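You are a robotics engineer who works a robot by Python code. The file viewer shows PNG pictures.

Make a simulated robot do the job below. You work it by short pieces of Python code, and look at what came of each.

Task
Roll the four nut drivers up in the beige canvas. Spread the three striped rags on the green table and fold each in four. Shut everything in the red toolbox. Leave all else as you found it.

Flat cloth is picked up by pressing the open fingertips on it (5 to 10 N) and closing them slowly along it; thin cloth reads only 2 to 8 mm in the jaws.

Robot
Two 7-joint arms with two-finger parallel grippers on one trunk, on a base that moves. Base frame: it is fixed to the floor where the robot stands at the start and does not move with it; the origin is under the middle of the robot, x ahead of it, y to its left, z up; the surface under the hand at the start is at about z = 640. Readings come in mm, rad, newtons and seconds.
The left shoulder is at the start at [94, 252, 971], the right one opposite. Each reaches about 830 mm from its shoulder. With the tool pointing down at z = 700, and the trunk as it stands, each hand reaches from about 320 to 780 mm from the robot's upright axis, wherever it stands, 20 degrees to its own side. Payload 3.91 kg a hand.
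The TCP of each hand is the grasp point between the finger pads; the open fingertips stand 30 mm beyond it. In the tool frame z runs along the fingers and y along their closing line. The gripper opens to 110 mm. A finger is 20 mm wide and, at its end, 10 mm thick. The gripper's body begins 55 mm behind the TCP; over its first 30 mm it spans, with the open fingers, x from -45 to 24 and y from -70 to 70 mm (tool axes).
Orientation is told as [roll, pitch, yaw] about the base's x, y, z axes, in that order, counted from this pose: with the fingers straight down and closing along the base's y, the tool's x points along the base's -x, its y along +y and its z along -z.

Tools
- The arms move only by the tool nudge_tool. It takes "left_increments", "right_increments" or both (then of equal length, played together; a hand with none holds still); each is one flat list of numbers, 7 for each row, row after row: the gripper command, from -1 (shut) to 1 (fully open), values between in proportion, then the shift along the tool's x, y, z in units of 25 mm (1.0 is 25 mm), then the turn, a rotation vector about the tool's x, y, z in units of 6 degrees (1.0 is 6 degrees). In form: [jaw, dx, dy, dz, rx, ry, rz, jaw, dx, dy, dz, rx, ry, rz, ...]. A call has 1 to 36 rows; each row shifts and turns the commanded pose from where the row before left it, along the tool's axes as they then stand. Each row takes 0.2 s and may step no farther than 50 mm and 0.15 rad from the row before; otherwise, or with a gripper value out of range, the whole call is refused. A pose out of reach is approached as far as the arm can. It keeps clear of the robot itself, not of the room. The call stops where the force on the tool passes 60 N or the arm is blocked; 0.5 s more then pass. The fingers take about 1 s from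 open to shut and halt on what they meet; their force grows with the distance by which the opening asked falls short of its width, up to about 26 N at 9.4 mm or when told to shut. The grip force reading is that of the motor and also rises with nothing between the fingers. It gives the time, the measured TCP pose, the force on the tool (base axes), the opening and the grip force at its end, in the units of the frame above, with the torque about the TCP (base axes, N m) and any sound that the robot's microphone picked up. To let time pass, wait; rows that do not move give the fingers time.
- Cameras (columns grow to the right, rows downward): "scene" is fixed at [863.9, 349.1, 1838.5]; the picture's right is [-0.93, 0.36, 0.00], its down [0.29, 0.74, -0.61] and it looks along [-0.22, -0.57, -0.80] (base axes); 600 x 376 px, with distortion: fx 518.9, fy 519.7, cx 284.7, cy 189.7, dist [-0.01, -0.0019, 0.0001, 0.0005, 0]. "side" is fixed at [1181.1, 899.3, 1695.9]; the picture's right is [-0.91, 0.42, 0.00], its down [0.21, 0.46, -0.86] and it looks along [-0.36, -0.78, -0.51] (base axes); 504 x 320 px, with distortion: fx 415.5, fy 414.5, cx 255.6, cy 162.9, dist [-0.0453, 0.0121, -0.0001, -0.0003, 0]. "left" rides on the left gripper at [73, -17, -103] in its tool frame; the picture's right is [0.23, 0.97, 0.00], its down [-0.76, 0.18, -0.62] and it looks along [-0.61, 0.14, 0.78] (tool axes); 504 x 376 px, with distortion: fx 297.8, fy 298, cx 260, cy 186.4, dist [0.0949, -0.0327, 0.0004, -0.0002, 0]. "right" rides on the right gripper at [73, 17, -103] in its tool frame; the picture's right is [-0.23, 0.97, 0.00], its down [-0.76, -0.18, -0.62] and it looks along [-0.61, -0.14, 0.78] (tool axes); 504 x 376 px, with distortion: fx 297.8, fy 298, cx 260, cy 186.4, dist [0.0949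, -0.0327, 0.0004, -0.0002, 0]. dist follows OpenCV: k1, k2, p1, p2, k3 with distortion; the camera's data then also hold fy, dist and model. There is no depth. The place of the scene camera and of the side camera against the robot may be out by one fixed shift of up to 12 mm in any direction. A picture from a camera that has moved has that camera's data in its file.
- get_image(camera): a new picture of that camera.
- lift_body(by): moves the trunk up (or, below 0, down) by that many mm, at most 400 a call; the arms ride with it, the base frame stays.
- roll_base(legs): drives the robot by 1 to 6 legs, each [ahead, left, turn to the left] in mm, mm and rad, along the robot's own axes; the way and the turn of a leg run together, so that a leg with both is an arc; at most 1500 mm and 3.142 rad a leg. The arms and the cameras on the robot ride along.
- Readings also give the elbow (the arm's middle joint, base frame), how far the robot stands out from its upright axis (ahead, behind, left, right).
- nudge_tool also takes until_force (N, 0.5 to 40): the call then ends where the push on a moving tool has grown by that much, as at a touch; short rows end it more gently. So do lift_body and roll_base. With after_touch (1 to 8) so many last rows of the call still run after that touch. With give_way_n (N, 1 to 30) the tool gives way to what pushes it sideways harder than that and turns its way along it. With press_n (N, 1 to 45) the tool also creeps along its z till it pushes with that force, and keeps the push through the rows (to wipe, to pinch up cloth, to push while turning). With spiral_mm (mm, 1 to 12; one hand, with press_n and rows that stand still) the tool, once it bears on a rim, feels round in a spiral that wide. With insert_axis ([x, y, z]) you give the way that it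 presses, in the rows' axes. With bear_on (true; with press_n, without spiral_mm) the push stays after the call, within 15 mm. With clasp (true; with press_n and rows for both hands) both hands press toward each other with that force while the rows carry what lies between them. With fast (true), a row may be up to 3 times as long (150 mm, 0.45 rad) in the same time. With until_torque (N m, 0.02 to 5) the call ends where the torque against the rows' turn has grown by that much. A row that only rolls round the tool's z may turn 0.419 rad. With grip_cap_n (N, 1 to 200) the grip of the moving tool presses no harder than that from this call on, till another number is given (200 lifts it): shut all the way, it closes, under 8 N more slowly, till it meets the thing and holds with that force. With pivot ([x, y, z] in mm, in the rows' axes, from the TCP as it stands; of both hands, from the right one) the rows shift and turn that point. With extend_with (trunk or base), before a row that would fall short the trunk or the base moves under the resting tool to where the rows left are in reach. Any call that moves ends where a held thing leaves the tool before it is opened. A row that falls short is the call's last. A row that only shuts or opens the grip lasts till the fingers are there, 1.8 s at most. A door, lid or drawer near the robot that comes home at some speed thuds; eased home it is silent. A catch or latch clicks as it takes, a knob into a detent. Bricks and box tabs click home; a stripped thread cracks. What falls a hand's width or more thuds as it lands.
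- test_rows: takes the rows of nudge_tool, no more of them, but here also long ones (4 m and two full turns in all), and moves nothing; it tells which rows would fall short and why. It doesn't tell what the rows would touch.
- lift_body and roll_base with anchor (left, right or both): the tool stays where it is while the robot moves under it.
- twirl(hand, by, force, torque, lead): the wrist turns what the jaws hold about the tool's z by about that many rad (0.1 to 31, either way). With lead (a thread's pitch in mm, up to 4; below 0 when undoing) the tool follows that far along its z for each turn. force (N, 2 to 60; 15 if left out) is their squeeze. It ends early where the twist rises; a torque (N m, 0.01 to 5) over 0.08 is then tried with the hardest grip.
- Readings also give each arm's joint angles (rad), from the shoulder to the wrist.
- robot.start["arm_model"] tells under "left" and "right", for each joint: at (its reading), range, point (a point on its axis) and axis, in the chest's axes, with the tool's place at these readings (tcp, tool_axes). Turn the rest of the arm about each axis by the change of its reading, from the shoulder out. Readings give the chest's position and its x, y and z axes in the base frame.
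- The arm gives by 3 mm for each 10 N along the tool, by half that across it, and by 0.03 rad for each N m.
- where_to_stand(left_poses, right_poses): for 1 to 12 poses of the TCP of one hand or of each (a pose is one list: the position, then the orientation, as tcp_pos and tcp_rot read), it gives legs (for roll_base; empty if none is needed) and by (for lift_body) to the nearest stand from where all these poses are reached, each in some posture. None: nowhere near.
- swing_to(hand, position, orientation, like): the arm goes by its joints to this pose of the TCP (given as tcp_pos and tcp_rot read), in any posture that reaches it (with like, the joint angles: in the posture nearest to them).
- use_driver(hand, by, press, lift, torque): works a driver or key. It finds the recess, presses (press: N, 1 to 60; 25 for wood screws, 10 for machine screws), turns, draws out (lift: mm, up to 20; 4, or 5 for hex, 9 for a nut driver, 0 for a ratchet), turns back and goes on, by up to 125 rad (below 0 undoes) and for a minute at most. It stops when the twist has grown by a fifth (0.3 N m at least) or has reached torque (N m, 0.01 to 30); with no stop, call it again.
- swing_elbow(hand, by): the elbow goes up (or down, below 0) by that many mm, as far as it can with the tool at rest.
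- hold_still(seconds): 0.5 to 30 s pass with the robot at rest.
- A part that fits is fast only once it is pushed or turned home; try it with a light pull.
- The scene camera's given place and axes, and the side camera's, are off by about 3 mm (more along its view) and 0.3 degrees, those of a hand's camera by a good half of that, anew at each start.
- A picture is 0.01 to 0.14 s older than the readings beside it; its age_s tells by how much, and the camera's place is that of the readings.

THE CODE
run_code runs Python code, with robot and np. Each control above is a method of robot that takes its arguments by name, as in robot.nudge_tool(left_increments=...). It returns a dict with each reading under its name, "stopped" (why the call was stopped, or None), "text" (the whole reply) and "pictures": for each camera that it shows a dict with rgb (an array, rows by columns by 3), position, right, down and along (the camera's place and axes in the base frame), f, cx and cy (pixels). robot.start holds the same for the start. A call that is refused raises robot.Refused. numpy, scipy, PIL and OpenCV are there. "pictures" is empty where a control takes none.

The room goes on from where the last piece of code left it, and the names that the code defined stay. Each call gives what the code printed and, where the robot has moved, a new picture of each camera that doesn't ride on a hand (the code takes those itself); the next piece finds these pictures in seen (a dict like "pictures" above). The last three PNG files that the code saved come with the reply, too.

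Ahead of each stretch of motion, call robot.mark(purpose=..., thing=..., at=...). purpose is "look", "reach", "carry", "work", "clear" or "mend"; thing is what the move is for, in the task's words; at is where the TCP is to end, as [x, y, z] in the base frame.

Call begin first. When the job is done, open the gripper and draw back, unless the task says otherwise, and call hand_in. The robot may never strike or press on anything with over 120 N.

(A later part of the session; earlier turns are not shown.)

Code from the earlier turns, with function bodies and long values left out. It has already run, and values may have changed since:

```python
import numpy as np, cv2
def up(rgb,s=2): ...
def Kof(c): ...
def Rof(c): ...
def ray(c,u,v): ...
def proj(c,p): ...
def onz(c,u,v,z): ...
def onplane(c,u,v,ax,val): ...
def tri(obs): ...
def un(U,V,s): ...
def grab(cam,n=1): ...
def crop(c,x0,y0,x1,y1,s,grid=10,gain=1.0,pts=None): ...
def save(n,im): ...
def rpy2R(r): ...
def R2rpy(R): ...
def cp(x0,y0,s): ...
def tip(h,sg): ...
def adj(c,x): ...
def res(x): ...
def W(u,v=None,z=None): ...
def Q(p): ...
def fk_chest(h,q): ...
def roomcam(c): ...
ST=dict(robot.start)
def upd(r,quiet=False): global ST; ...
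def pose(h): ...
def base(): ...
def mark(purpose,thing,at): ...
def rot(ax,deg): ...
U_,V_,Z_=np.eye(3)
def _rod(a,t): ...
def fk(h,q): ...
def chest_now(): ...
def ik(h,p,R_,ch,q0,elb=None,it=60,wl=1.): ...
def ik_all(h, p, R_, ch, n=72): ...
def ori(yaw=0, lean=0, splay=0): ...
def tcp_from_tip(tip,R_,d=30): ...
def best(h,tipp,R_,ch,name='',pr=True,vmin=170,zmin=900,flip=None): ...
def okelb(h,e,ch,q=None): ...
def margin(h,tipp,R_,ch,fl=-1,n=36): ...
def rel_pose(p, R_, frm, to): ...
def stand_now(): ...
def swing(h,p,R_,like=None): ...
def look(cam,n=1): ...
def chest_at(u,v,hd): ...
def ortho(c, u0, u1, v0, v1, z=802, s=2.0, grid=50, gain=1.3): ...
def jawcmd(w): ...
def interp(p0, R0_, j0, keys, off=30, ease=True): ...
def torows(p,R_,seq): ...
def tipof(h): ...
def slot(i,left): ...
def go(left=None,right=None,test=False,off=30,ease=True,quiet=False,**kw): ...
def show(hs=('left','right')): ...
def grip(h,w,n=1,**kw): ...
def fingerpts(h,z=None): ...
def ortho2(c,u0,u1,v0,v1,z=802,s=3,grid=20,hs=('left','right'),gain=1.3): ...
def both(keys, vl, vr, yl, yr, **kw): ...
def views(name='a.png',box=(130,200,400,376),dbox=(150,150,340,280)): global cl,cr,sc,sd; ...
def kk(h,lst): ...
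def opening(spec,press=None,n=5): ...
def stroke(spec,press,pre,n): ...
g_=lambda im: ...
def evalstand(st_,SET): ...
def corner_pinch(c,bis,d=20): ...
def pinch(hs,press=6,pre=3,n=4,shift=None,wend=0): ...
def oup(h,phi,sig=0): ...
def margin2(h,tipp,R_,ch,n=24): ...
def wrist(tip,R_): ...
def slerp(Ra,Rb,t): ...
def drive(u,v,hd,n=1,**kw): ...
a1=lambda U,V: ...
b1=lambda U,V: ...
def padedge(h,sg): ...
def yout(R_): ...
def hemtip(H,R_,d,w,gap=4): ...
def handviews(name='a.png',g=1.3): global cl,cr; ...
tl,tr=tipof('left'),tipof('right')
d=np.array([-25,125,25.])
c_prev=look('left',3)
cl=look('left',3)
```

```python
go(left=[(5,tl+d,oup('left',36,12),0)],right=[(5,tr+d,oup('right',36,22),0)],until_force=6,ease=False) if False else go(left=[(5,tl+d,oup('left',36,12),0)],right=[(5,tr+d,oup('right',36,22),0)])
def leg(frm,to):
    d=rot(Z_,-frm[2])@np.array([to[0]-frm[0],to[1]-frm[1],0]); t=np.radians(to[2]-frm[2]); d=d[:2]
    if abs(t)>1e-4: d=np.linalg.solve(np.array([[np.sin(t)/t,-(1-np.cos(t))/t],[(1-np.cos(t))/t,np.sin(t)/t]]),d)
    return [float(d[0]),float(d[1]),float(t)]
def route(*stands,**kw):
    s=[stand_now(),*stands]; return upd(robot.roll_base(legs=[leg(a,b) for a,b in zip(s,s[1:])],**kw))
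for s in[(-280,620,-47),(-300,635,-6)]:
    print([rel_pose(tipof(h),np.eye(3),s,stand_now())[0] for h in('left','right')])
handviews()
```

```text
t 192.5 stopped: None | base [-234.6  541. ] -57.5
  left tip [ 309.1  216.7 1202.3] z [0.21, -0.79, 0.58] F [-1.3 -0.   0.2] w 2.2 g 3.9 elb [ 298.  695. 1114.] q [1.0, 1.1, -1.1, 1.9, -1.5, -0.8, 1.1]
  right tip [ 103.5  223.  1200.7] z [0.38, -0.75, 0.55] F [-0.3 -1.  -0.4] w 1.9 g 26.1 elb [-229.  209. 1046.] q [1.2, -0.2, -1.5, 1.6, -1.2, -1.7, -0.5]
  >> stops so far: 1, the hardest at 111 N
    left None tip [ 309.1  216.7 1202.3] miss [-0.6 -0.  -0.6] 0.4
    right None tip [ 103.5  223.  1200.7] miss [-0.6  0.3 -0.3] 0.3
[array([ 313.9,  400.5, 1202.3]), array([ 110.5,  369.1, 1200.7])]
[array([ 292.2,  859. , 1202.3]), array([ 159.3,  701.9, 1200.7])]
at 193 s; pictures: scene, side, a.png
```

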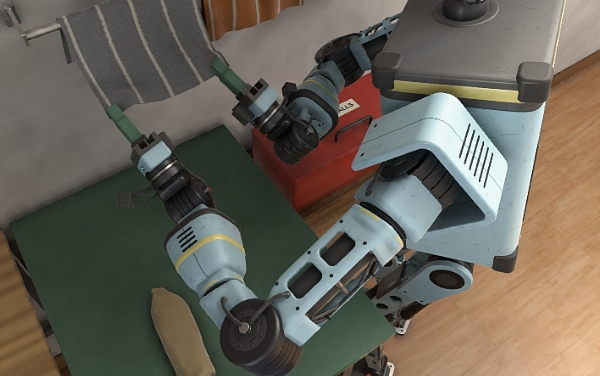

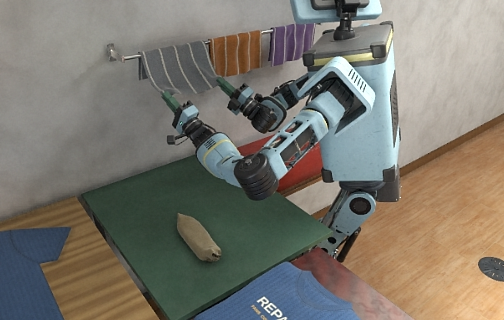

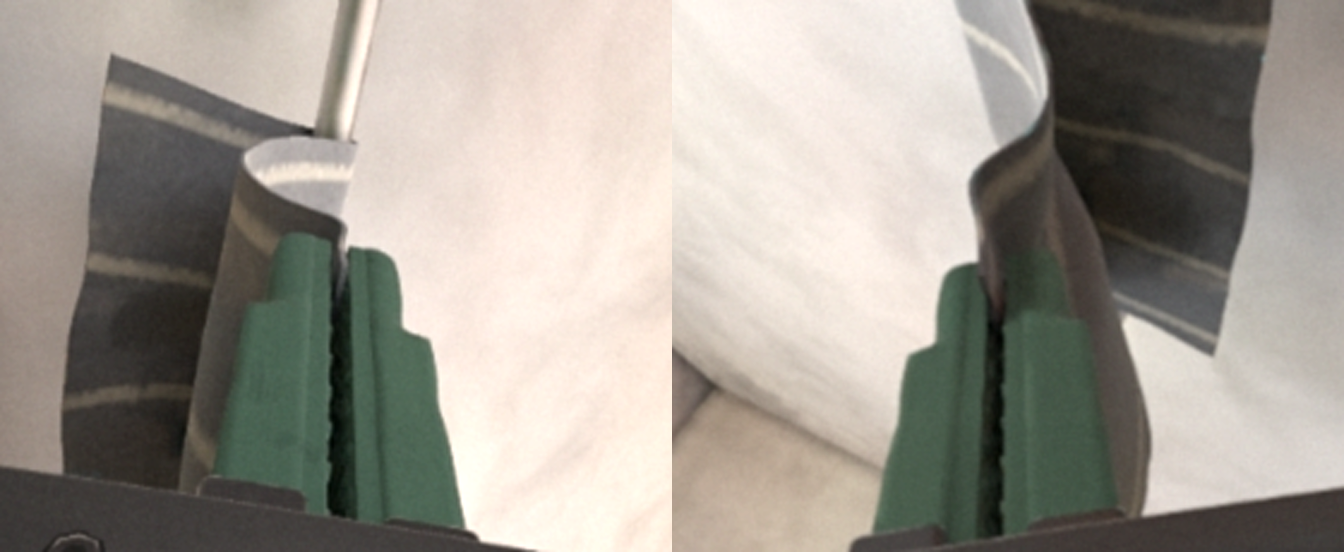

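```python
def ragset(vr,vl):
    S_=[]
    for u,z,l in((318,1100,-80),(170,930,-55),(25,815,-35)):
        S_+=[('right',(u,vr+20,z),ori(90,l,-10)),('left',(u,vl-20,z),ori(-90,l,10))]
    S_+=[('right',(30,vr+17,798),ori(45)),('left',(30,vl-17,805),ori(-45)),('right',(160,vr+17,900),ori(65,0)),('left',(160,vl-17,905),ori(-65,0)),
         ('right',(292,vr+17,803),ori(90,0)),('left',(292,vl-17,810),ori(-90,0))]
    return S_
SETZ=ragset(462,704)
res_=[evalstand((u,v,hd),SETZ) for u in(-320,-290,-260) for v in(580,620,660) for hd in(-8,0,6)]
for a in sorted(res_,reverse=True)[:6]: print(a)
```

```text
(0.23, (-290, 660, -8), [0.62, 0.52, 0.34, 0.31, 0.23, 0.28, 0.55, 0.54, 0.65, 0.61, 0.36, 0.57], [188.0, 162.0, 154.0, 204.0, 238.0, 406.0])
(0.21, (-290, 580, 0), [0.54, 0.53, 0.3, 0.29, 0.22, 0.21, 0.49, 0.5, 0.63, 0.63, 0.5, 0.53], [154.0, 138.0, 136.0, 179.0, 203.0, 324.0])
(0.18, (-290, 620, 0), [0.5, 0.59, 0.25, 0.34, 0.18, 0.27, 0.48, 0.57, 0.68, 0.59, 0.61, 0.41], [162.0, 144.0, 140.0, 184.0, 210.0, 328.0])
(0.17, (-290, 580, 6), [0.44, 0.64, 0.22, 0.37, 0.17, 0.27, 0.34, 0.59, 0.68, 0.59, 0.7, 0.25], [147.0, 137.0, 137.0, 175.0, 193.0, 291.0])
(0.16, (-260, 660, -8), [0.5, 0.42, 0.25, 0.25, 0.16, 0.24, 0.46, 0.47, 0.65, 0.6, 0.55, 0.65], [176.0, 155.0, 150.0, 195.0, 224.0, 344.0])
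(0.16, (-260, 620, -8), [0.52, 0.35, 0.27, 0.17, 0.19, 0.16, 0.47, 0.38, 0.61, 0.61, 0.46, 0.76], [165.0, 146.0, 141.0, 187.0, 212.0, 335.0])
at 193 s; pictures: none, as the robot has not moved
```

```python
import time
show()
print(stand_now())
views()
```

```text
t 192.5 stopped: None | base [-234.6  541. ] -57.5
  left tip [ 309.1  216.7 1202.3] z [0.21, -0.79, 0.58] F [-1.3 -0.   0.2] w 2.2 g 3.9 elb [ 298.  695. 1114.] q [1.0, 1.1, -1.1, 1.9, -1.5, -0.8, 1.1]
  right tip [ 103.5  223.  1200.7] z [0.38, -0.75, 0.55] F [-0.3 -1.  -0.4] w 1.9 g 26.1 elb [-229.  209. 1046.] q [1.2, -0.2, -1.5, 1.6, -1.2, -1.7, -0.5]
  >> stops so far: 1, the hardest at 111 N
(np.float64(-234.63523226463008), np.float64(541.0374827866577), np.float64(-57.533412240691135))
at 194 s; pictures: a.png
```

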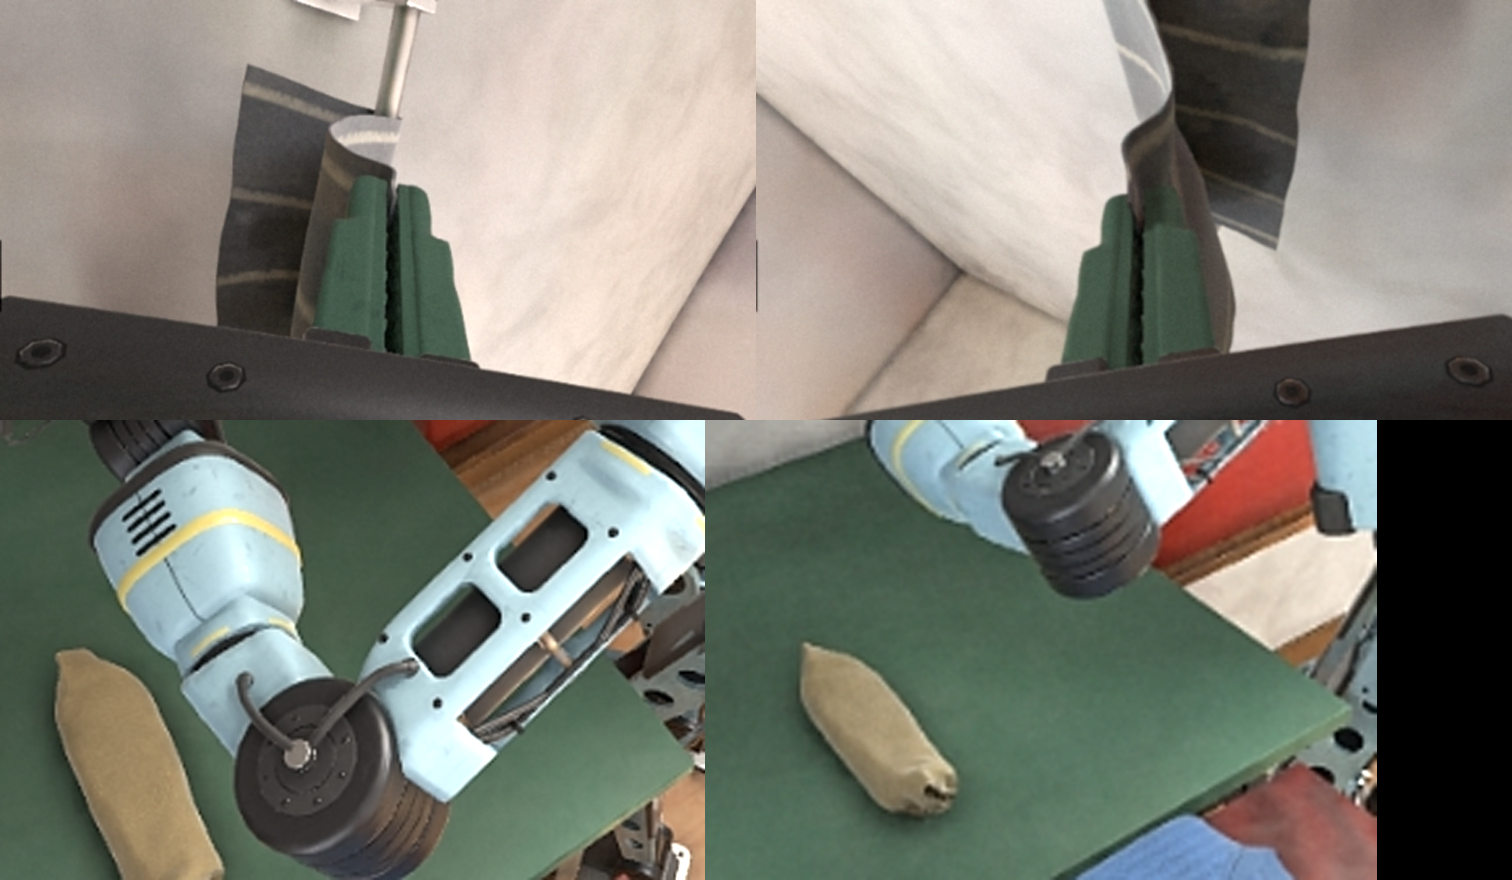

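```python
a=look('scene'); b=look('side')
from PIL import Image
im=Image.new('RGB',(1200,752+640)); im.paste(Image.fromarray(a['rgb'].astype('uint8')).resize((1200,752),Image.LANCZOS),(0,0)); im.paste(Image.fromarray(b['rgb'].astype('uint8')).resize((1008,640),Image.LANCZOS),(0,752)); im.save('a.png')
```

```text
at 194 s; pictures: a.png
```

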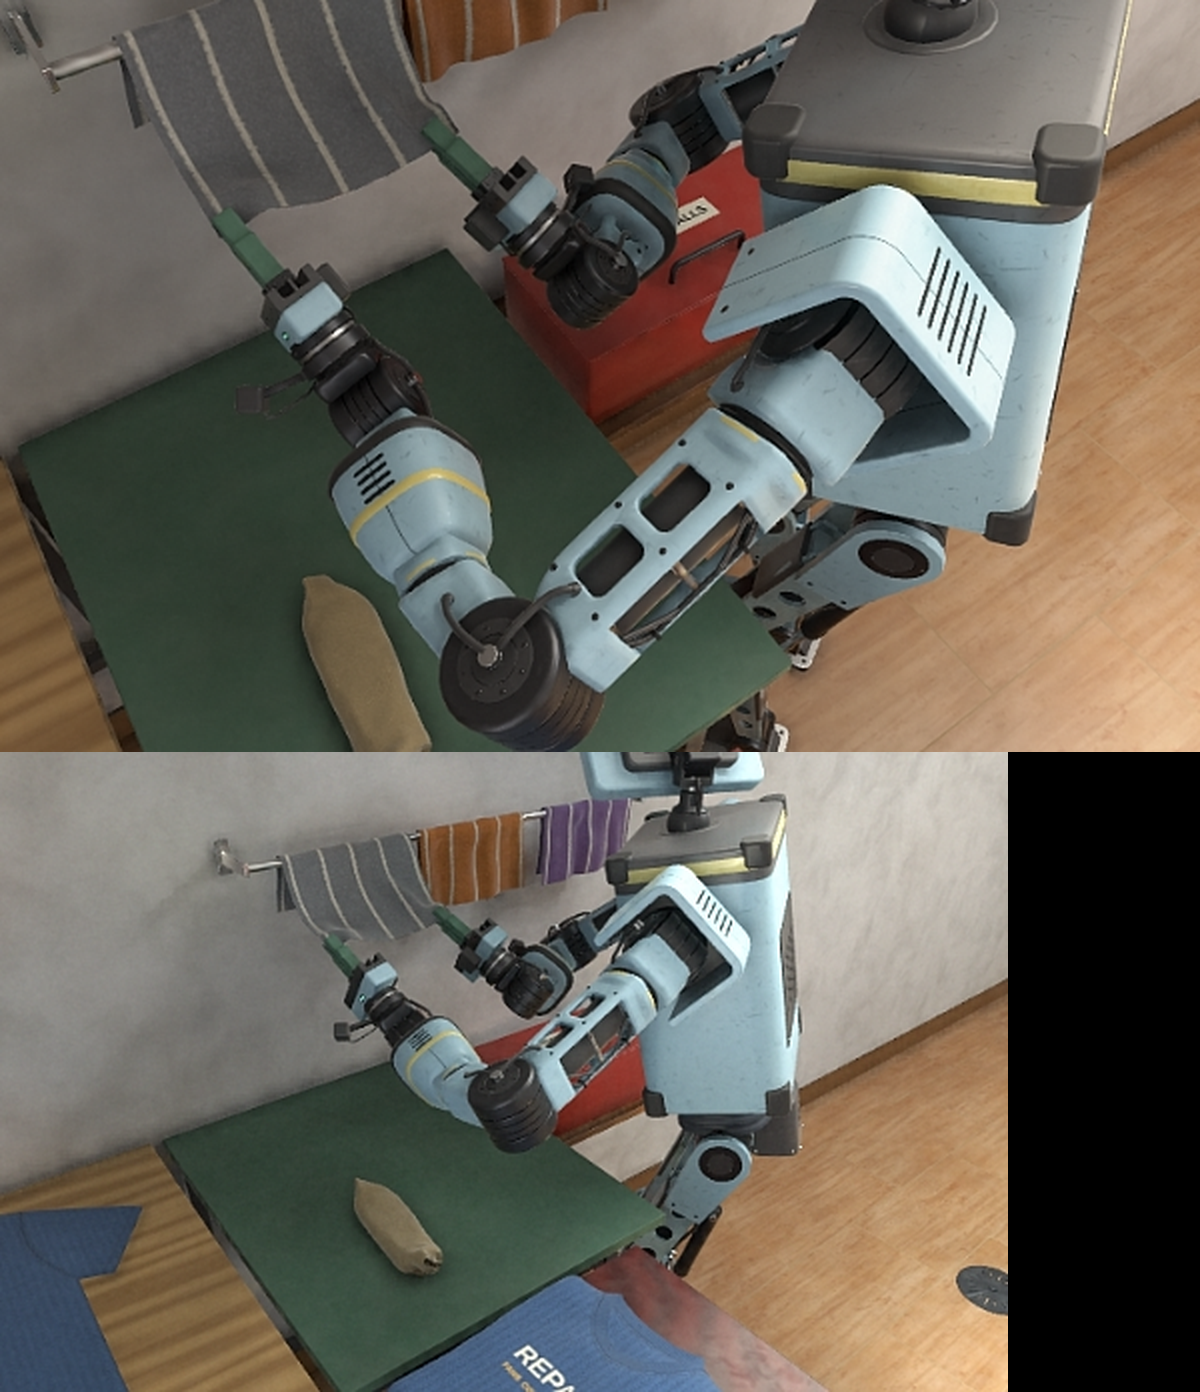

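```python
def fullset(vr,vl,u0=8,L=300):
    u1=u0+L; um=u0+L/2; S_=[]
    for u,z,l in((u1+8,1100,-80),(um+10,930,-55),(u0+16,812,-35)):
        S_+=[('right',(u,vr+20,z),ori(90,l,-10)),('left',(u,vl-20,z),ori(-90,l,10))]
    # fold 1 far -> near
    S_+=[('right',(u1-11,vr+11,797),ori(45)),('left',(u1-11,vl-11,805),ori(-45)),
         ('right',(u0+11,vr+11,805),ori(125,-15)),('left',(u0+11,vl-11,812),ori(-125,-15))]
    # fold 2 leftwards
    S_+=[('right',(u0+11,vr+11,797),ori(-35,-15)),('left',(um-11,vr+11,805),ori(-145,15)),
         ('right',(u0+11,vl-11,810),ori(35,-15)),('left',(um-11,vl-11,817),ori(-215,15))]
    return S_
S1=fullset(462,705)
res=[]
for u in(-240,-270,-300):
    for v in(560,610,660,710):
        for hd in(-5,-15,-25):
            ch=chest_at(u,v,hd); m=[margin2(h,p,R_,ch,n=16)[1] for h,p,R_ in S1]
            res.append((round(min(m),2),round(float(np.mean(np.array(m)>0)),2),(u,v,hd),np.round(m,2).tolist()))
res.sort(key=lambda a:(-a[1],-a[0]))
for r in res[:10]: print(r)
```

```text
(np.float64(0.16), 1.0, (-270, 610, -5), [0.51, 0.41, 0.26, 0.21, 0.2, 0.19, 0.47, 0.67, 0.3, 0.26, 0.32, 0.16, 0.32, 0.37])
(np.float64(0.14), 1.0, (-240, 610, -5), [0.4, 0.31, 0.18, 0.14, 0.15, 0.15, 0.59, 0.69, 0.23, 0.2, 0.25, 0.22, 0.31, 0.46])
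(np.float64(0.12), 1.0, (-240, 660, -15), [0.53, 0.25, 0.27, 0.12, 0.19, 0.18, 0.36, 0.67, 0.28, 0.2, 0.3, 0.29, 0.35, 0.55])
(np.float64(0.12), 1.0, (-270, 560, -5), [0.57, 0.35, 0.32, 0.14, 0.26, 0.12, 0.32, 0.7, 0.37, 0.18, 0.39, 0.35, 0.19, 0.32])
(np.float64(0.07), 1.0, (-240, 560, -5), [0.46, 0.25, 0.24, 0.07, 0.21, 0.08, 0.46, 0.68, 0.31, 0.12, 0.33, 0.4, 0.19, 0.4])
(np.float64(0.03), 1.0, (-240, 610, -15), [0.56, 0.16, 0.3, 0.03, 0.22, 0.09, 0.24, 0.71, 0.33, 0.11, 0.35, 0.47, 0.22, 0.58])
(np.float64(0.03), 1.0, (-240, 710, -15), [0.53, 0.36, 0.27, 0.24, 0.19, 0.29, 0.46, 0.69, 0.26, 0.17, 0.28, 0.03, 0.44, 0.68])
(-1, 0.93, (-240, 660, -5), [0.37, 0.4, 0.14, 0.23, 0.11, 0.24, 0.68, 0.62, 0.18, 0.22, 0.2, -1.0, 0.39, 0.53])
(-1, 0.93, (-240, 660, -25), [0.7, 0.1, 0.4, 0.02, 0.29, 0.13, -1.0, 0.74, 0.4, 0.13, 0.42, 0.54, 0.25, 0.62])
(-1, 0.93, (-240, 710, -5), [0.37, 0.5, 0.14, 0.34, 0.1, 0.35, 0.71, 0.46, 0.15, 0.38, 0.17, -1.0, 0.42, 0.55])
at 194 s; pictures: none, as the robot has not moved
```

```python
mark('carry','grey striped rag',(327,828,1185))
grip('left',0,n=2,grip_cap_n=200)
route((-275,610,-47),(-272,625,-8))
views(box=(60,60,460,376),dbox=(80,40,400,320))
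```

```text
t 194.0 stopped: None | base [-234.5  541. ] -57.5
  left tip [ 309.4  216.5 1203.2] z [0.21, -0.79, 0.58] F [-1.6  0.3 -0.1] w 2.2 g 4.2 elb [ 298.  695. 1115.] q [1.0, 1.1, -1.1, 1.9, -1.5, -0.8, 1.1]
  >> stops so far: 1, the hardest at 111 N
t 197.1 stopped: None | base [-274.7  633.2] -8.0
  left tip [ 327.9  830.4 1203.4] z [0.74, -0.35, 0.57] F [-1.4 -0.7 -0.2] w 2.2 g 3.7 elb [ -43. 1133. 1115.] q [1.0, 1.1, -1.1, 1.9, -1.5, -0.8, 1.1]
  right tip [ 190.1  678.4 1201.3] z [0.81, -0.2, 0.55] F [ 0.5 -0.5 -0.5] w 1.9 g 26.0 elb [ -15.  417. 1047.] q [1.2, -0.2, -1.5, 1.6, -1.2, -1.7, -0.5]
  >> stops so far: 1, the hardest at 111 N
at 198 s; pictures: scene, side, a.png
```

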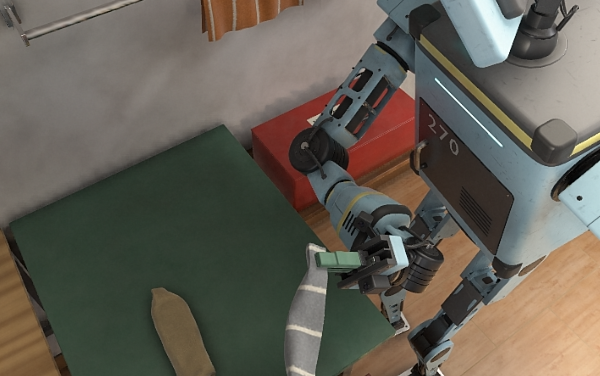

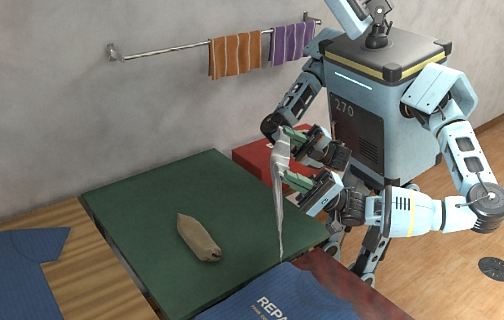

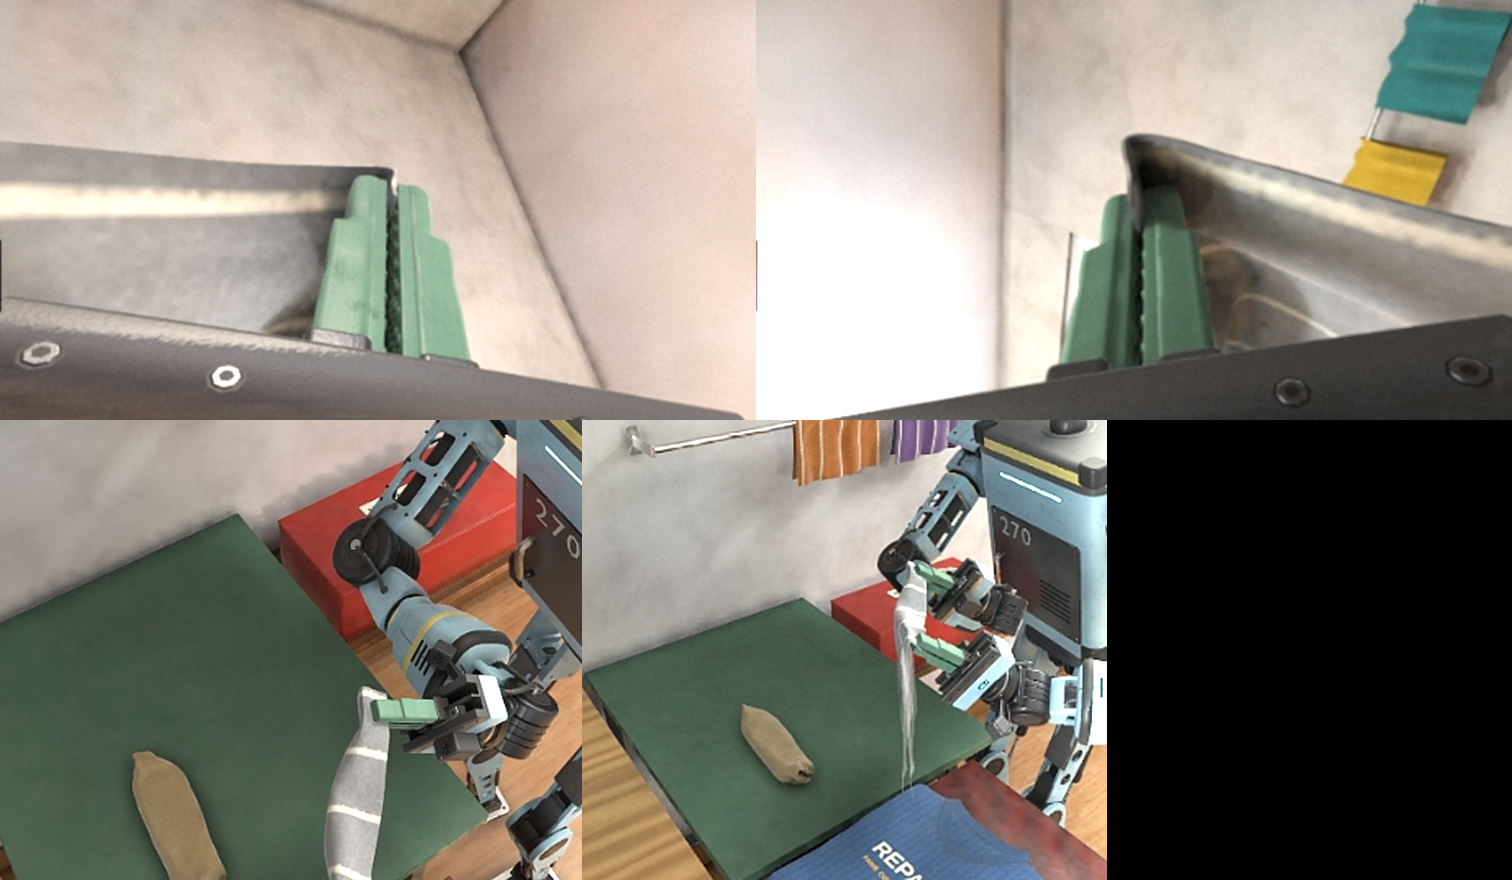

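```python
sd=look('side',3)
save('a.png',crop(sd,240,110,360,280,6,grid=10,gain=1.2,pts=[tipof('left'),tipof('right'),(335,845,900),(190,655,900)]))
SP=205.6; vR=480; vL=vR+SP
def laykeys(vR,vL,us=305,ue=24,zs=1105):
    Lk=[(10,(us,vL,zs+4),ori(-90,-90,10),None),(4,(us-105,vL,zs-125),ori(-90,-68,10),None),(4,(ue+75,vL,866),ori(-90,-46,10),None),(4,(ue,vL,818),ori(-90,-35,10),None)]
    Rk=[(10,(us,vR,zs-4),ori(90,-90,-10),None),(4,(us-105,vR,zs-133),ori(90,-68,-10),None),(4,(ue+75,vR,858),ori(90,-46,-10),None),(4,(ue,vR,809),ori(90,-35,-10),None)]
    return Lk,Rk
Lk,Rk=laykeys(vR,vL)
r=go(left=Lk,right=Rk,test=True)
```

```text
22 rows: every row is in reach
at 200 s; pictures: scene, side, a.png
```

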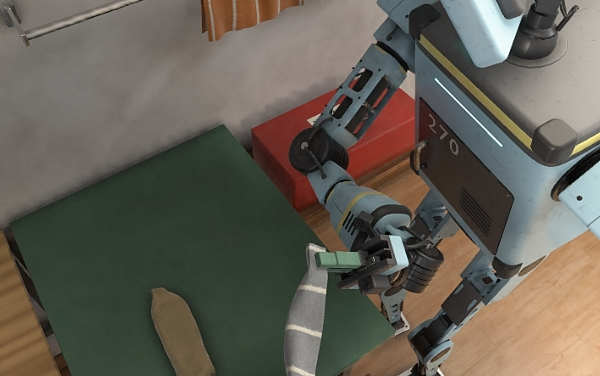

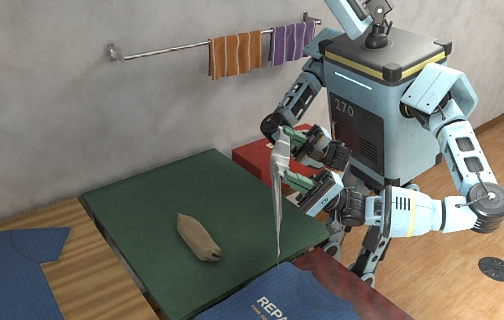

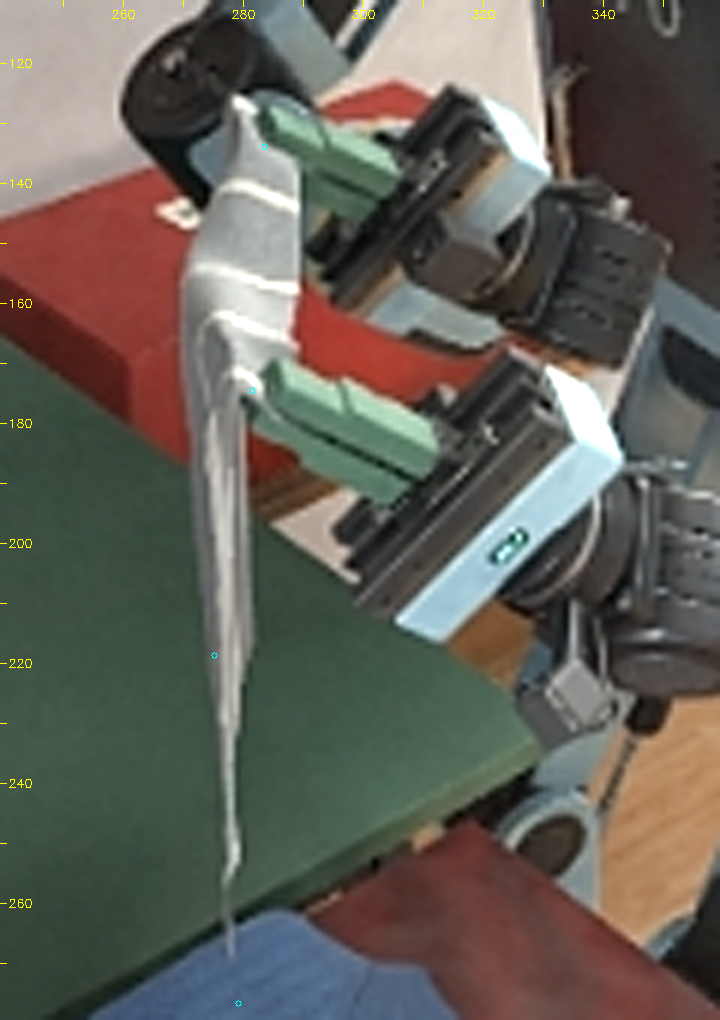

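```python
Lk,Rk=laykeys(vR,vL,us=302,zs=1100)
mark('carry','grey striped rag',(24,583,840))
r=go(left=[Lk[0]],right=[Rk[0]])
time.sleep(1.5)
views(box=(100,150,400,376),dbox=(130,100,370,290))
```

```text
t 202.6 stopped: None | base [-274.8  633.2] -8.0
  left tip [ 302.4  685.6 1104. ] z [0.98, -0.18, 0.0] F [-2.3 -2.6  0.1] w 2.2 g 4.1 elb [  28. 1025. 1065.] q [1.1, 0.7, -1.2, 2.1, -0.5, -1.3, -0.2]
  right tip [ 302.   480.4 1095.8] z [0.98, 0.18, 0.0] F [ 1.5 -1.8 -1.1] w 1.9 g 26.0 elb [ -74.  178. 1072.] q [1.2, 0.6, -1.3, 2.0, -0.4, -0.9, -0.2]
  >> stops so far: 1, the hardest at 111 N
    left None tip [ 302.4  685.6 1104. ] miss [ 0.4  0.1 -0. ] 0.2
    right None tip [ 302.   480.4 1095.8] miss [-0.   0.3 -0.2] 0.2
at 204 s; pictures: scene, side, a.png
```

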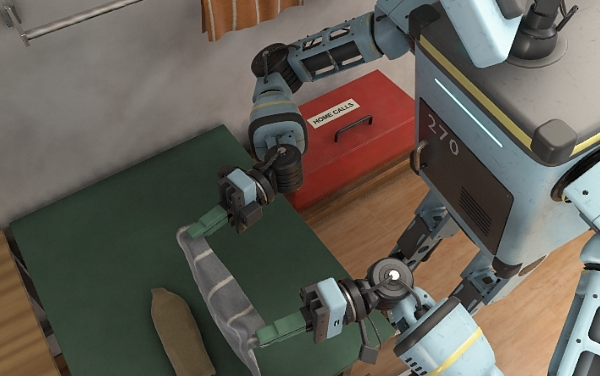

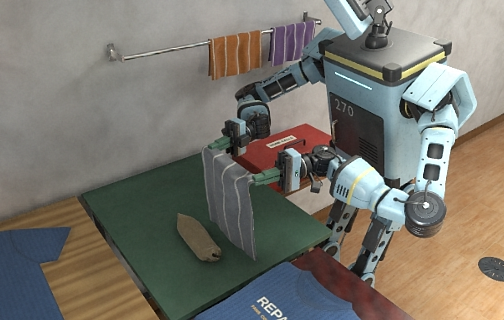

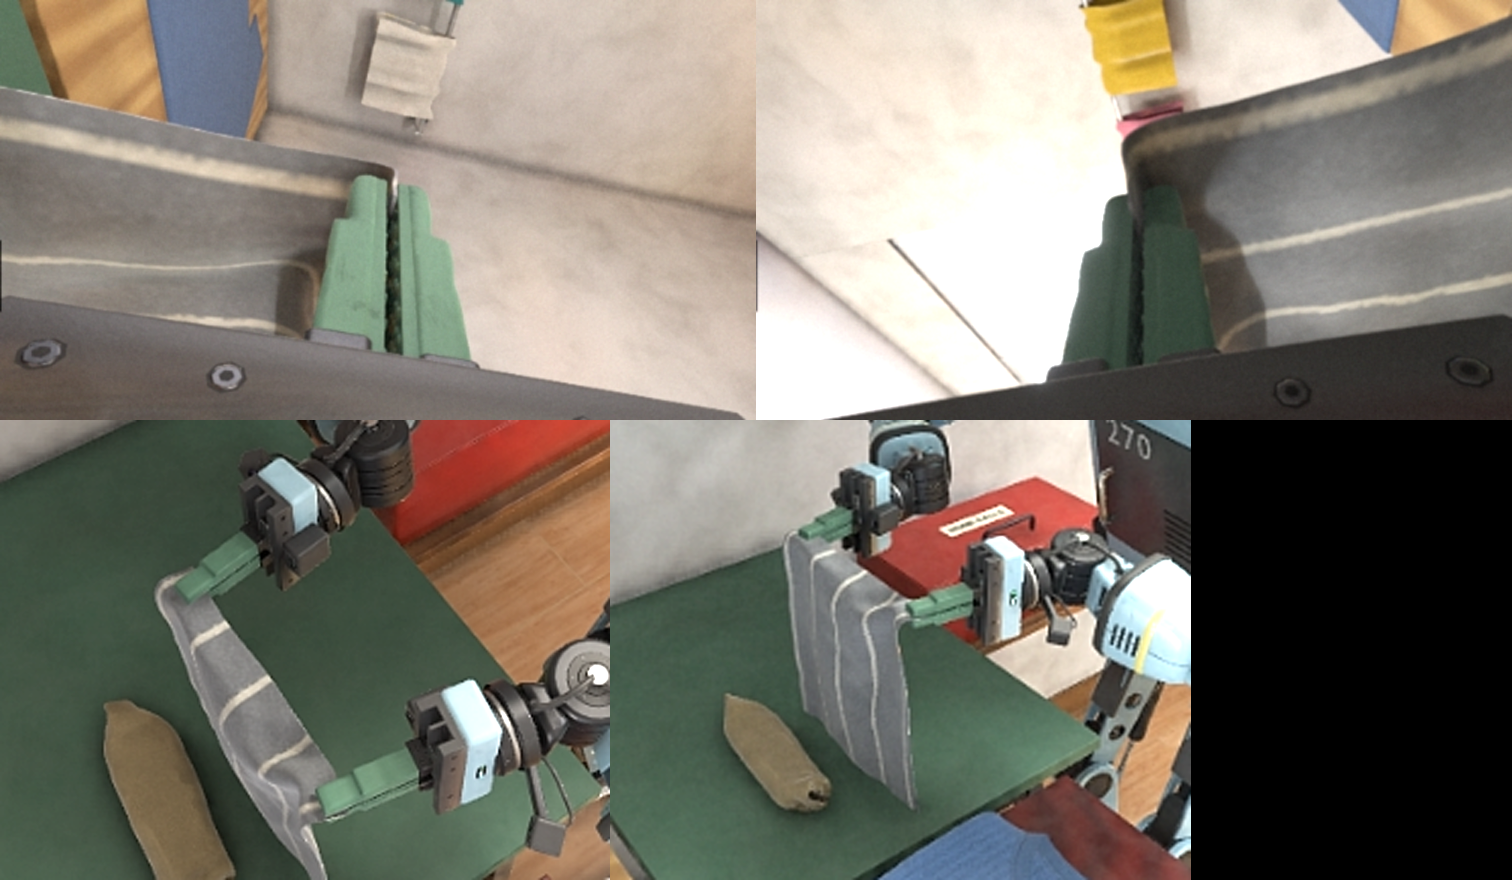

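```python
def laydown(vR,vL,us=302,ue=24,zs=1100):
    pts=[(2,us-8,zs-38,-86),(4,us-100,zs-138,-68),(4,ue+78,zs-234,-48),(4,ue,813,-35)]
    return [(n,(u,vL,z+4),ori(-90,l,10),None) for n,u,z,l in pts],[(n,(u,vR,z-4.5),ori(90,l,-10),None) for n,u,z,l in pts]
Lk,Rk=laydown(vR,vL)
r=go(left=Lk,right=Rk,test=True)
mark('work','grey striped rag',(7,583,837))
r=go(left=Lk,right=Rk)
cl,cr,sc,sd=look('left'),look('right'),look('scene',2),look('side',2)
save('a.png',np.hstack([ortho2(c,-30,380,420,740,z=802,s=2,grid=50) for c in(sc,sd)]))
handviews('b.png')
```

```text
14 rows: every row is in reach
t 207.1 stopped: None | base [-274.6  633.3] -8.0
  left tip [ 22.8 685.  817.1] z [0.56, -0.17, -0.81] F [-3.6 -4.  -0.2] w 2.2 g 3.6 elb [ -87. 1031.  972.] q [0.6, 0.6, -1.4, 2.3, -0.2, -1.6, -0.0]
  right tip [ 23.7 480.9 808.9] z [0.57, 0.17, -0.81] F [ 2.3 -3.  -1.8] w 1.9 g 26.1 elb [-182.  147. 1018.] q [0.8, 0.8, -1.5, 2.3, 0.0, -1.3, -0.2]
  >> stops so far: 1, the hardest at 111 N
    left None tip [ 22.8 685.  817.1] miss [-1.1 -0.6  0.1] 0.2
    right None tip [ 23.7 480.9 808.9] miss [-0.4  0.9  0.4] 0.2
at 207 s; pictures: scene, side, a.png, b.png
```

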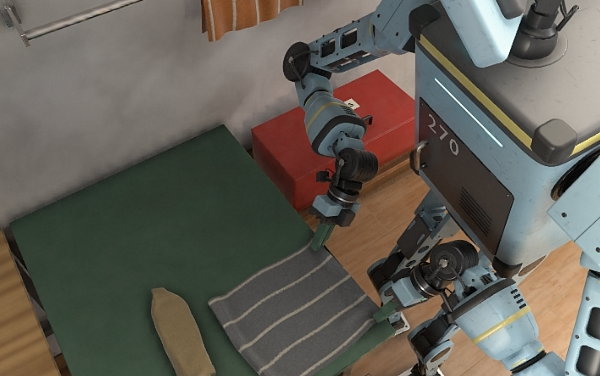

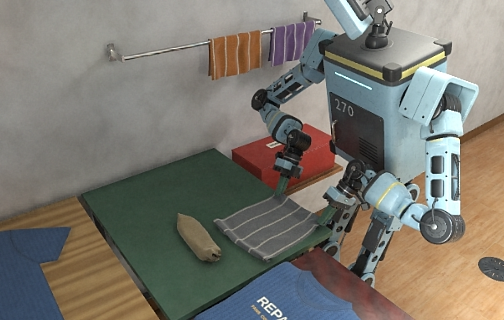

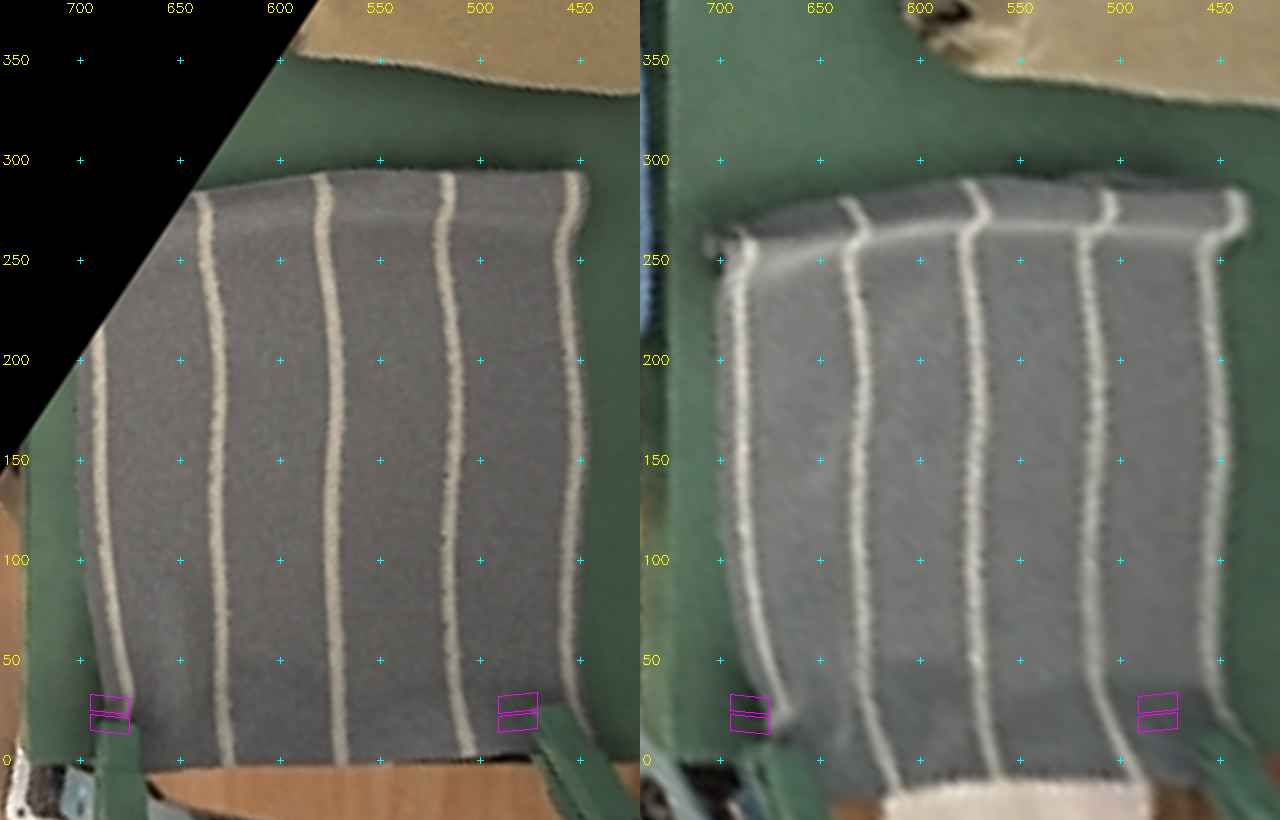

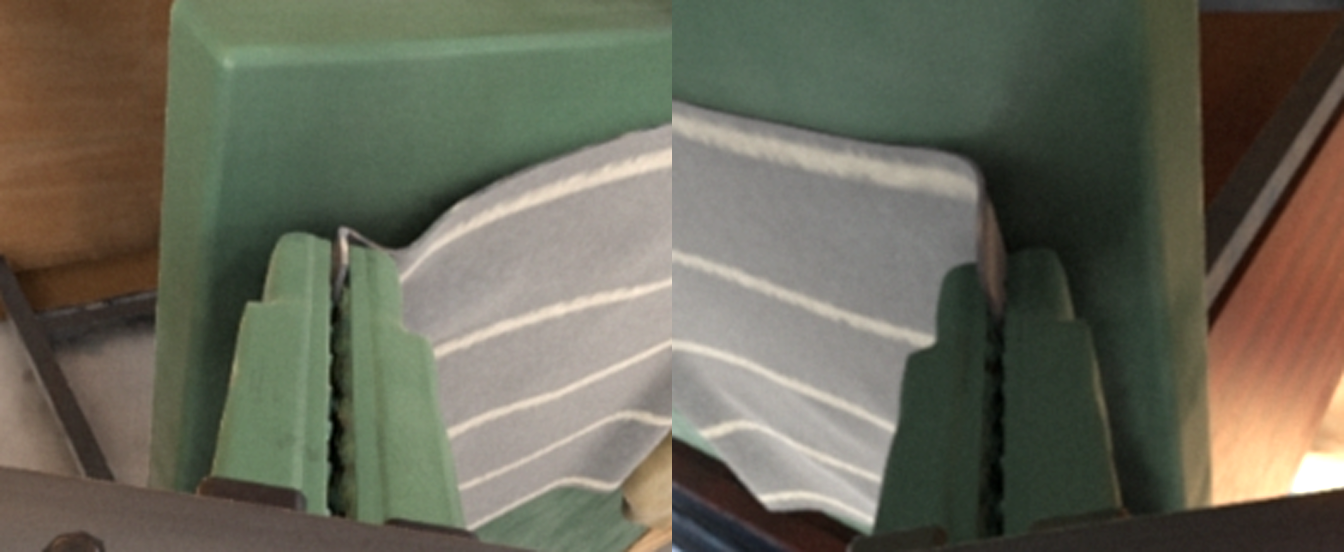

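```python
cl,cr,sc,sd=look('left',2),look('right',2),look('scene',3),look('side',3)
save('a.png',np.hstack([crop(cl,250,60,504,290,3,grid=0,gain=1.2),crop(cr,0,60,254,290,3,grid=0,gain=1.4)]))
save('b.png',np.hstack([crop(sc,190,276,290,376,7,grid=10,gain=1.5),crop(sd,200,180,300,280,7,grid=10,gain=1.5)]))
```

```text
at 207 s; pictures: a.png, b.png
```

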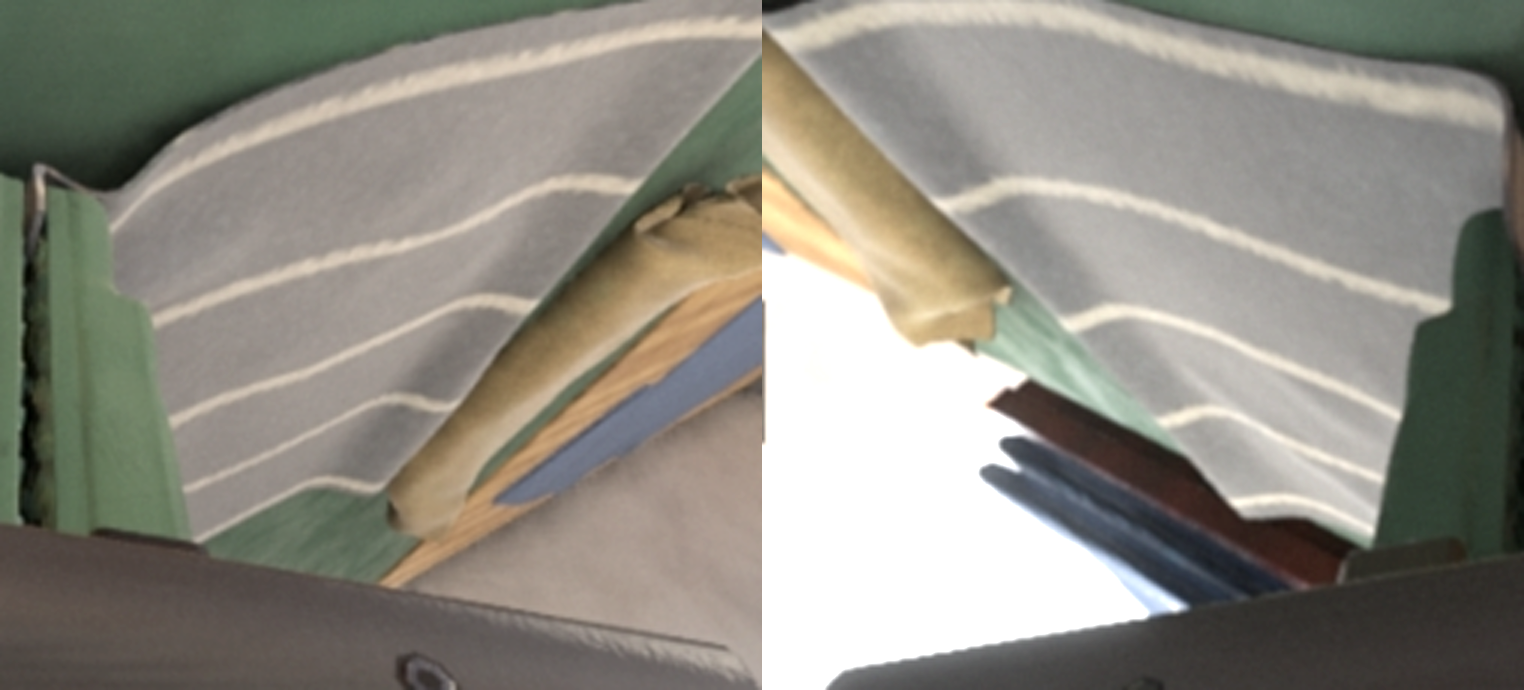

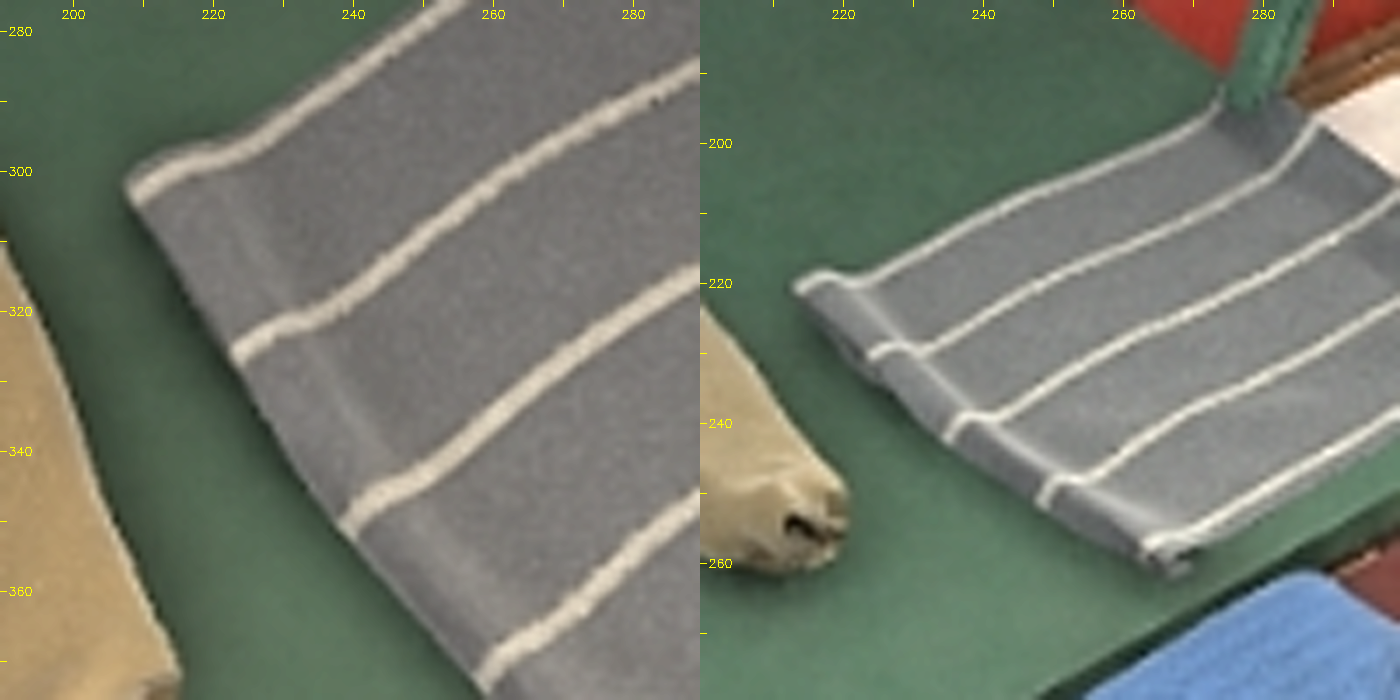

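```python
def both(pts,vR,vL,dzl=4,dzr=-4.5):
    return [(n,(u,vL,z+dzl),ori(-90,l,10),None) for n,u,z,l in pts],[(n,(u,vR,z+dzr),ori(90,l,-10),None) for n,u,z,l in pts]
vR=483; vL=vR+SP-1
Lk,Rk=both([(5,140,950,-58),(5,275,1120,-82),(5,402,1150,-90)],vR,vL)
r=go(left=Lk,right=Rk,test=True)
mark('mend','grey striped rag',(372,585,1150))
r=go(left=Lk,right=Rk)
time.sleep(2)
views(box=(60,150,360,376),dbox=(110,90,350,290))
```

```text
15 rows: every row is in reach
t 210.7 stopped: None | base [-274.6  633.3] -8.0
  left tip [ 402.1  687.7 1154.9] z [0.99, -0.17, 0.0] F [-2.8 -3.3  0.3] w 2.2 g 4.0 elb [  59. 1001. 1096.] q [1.2, 0.6, -1.1, 1.8, -0.3, -1.1, -0.3]
  right tip [ 403.6  480.8 1144.8] z [0.99, 0.17, -0.01] F [ 1.8 -1.6 -1.2] w 1.9 g 25.9 elb [ -22.  220. 1106.] q [1.3, 0.4, -1.2, 1.6, -0.2, -0.8, -0.3]
  >> stops so far: 1, the hardest at 111 N
    left None tip [ 402.1  687.7 1154.9] miss [0.1 0.1 0.8] 0.2
    right None tip [ 403.6  480.8 1144.8] miss [ 1.6 -2.1 -0.5] 0.5
at 212 s; pictures: scene, side, a.png
```

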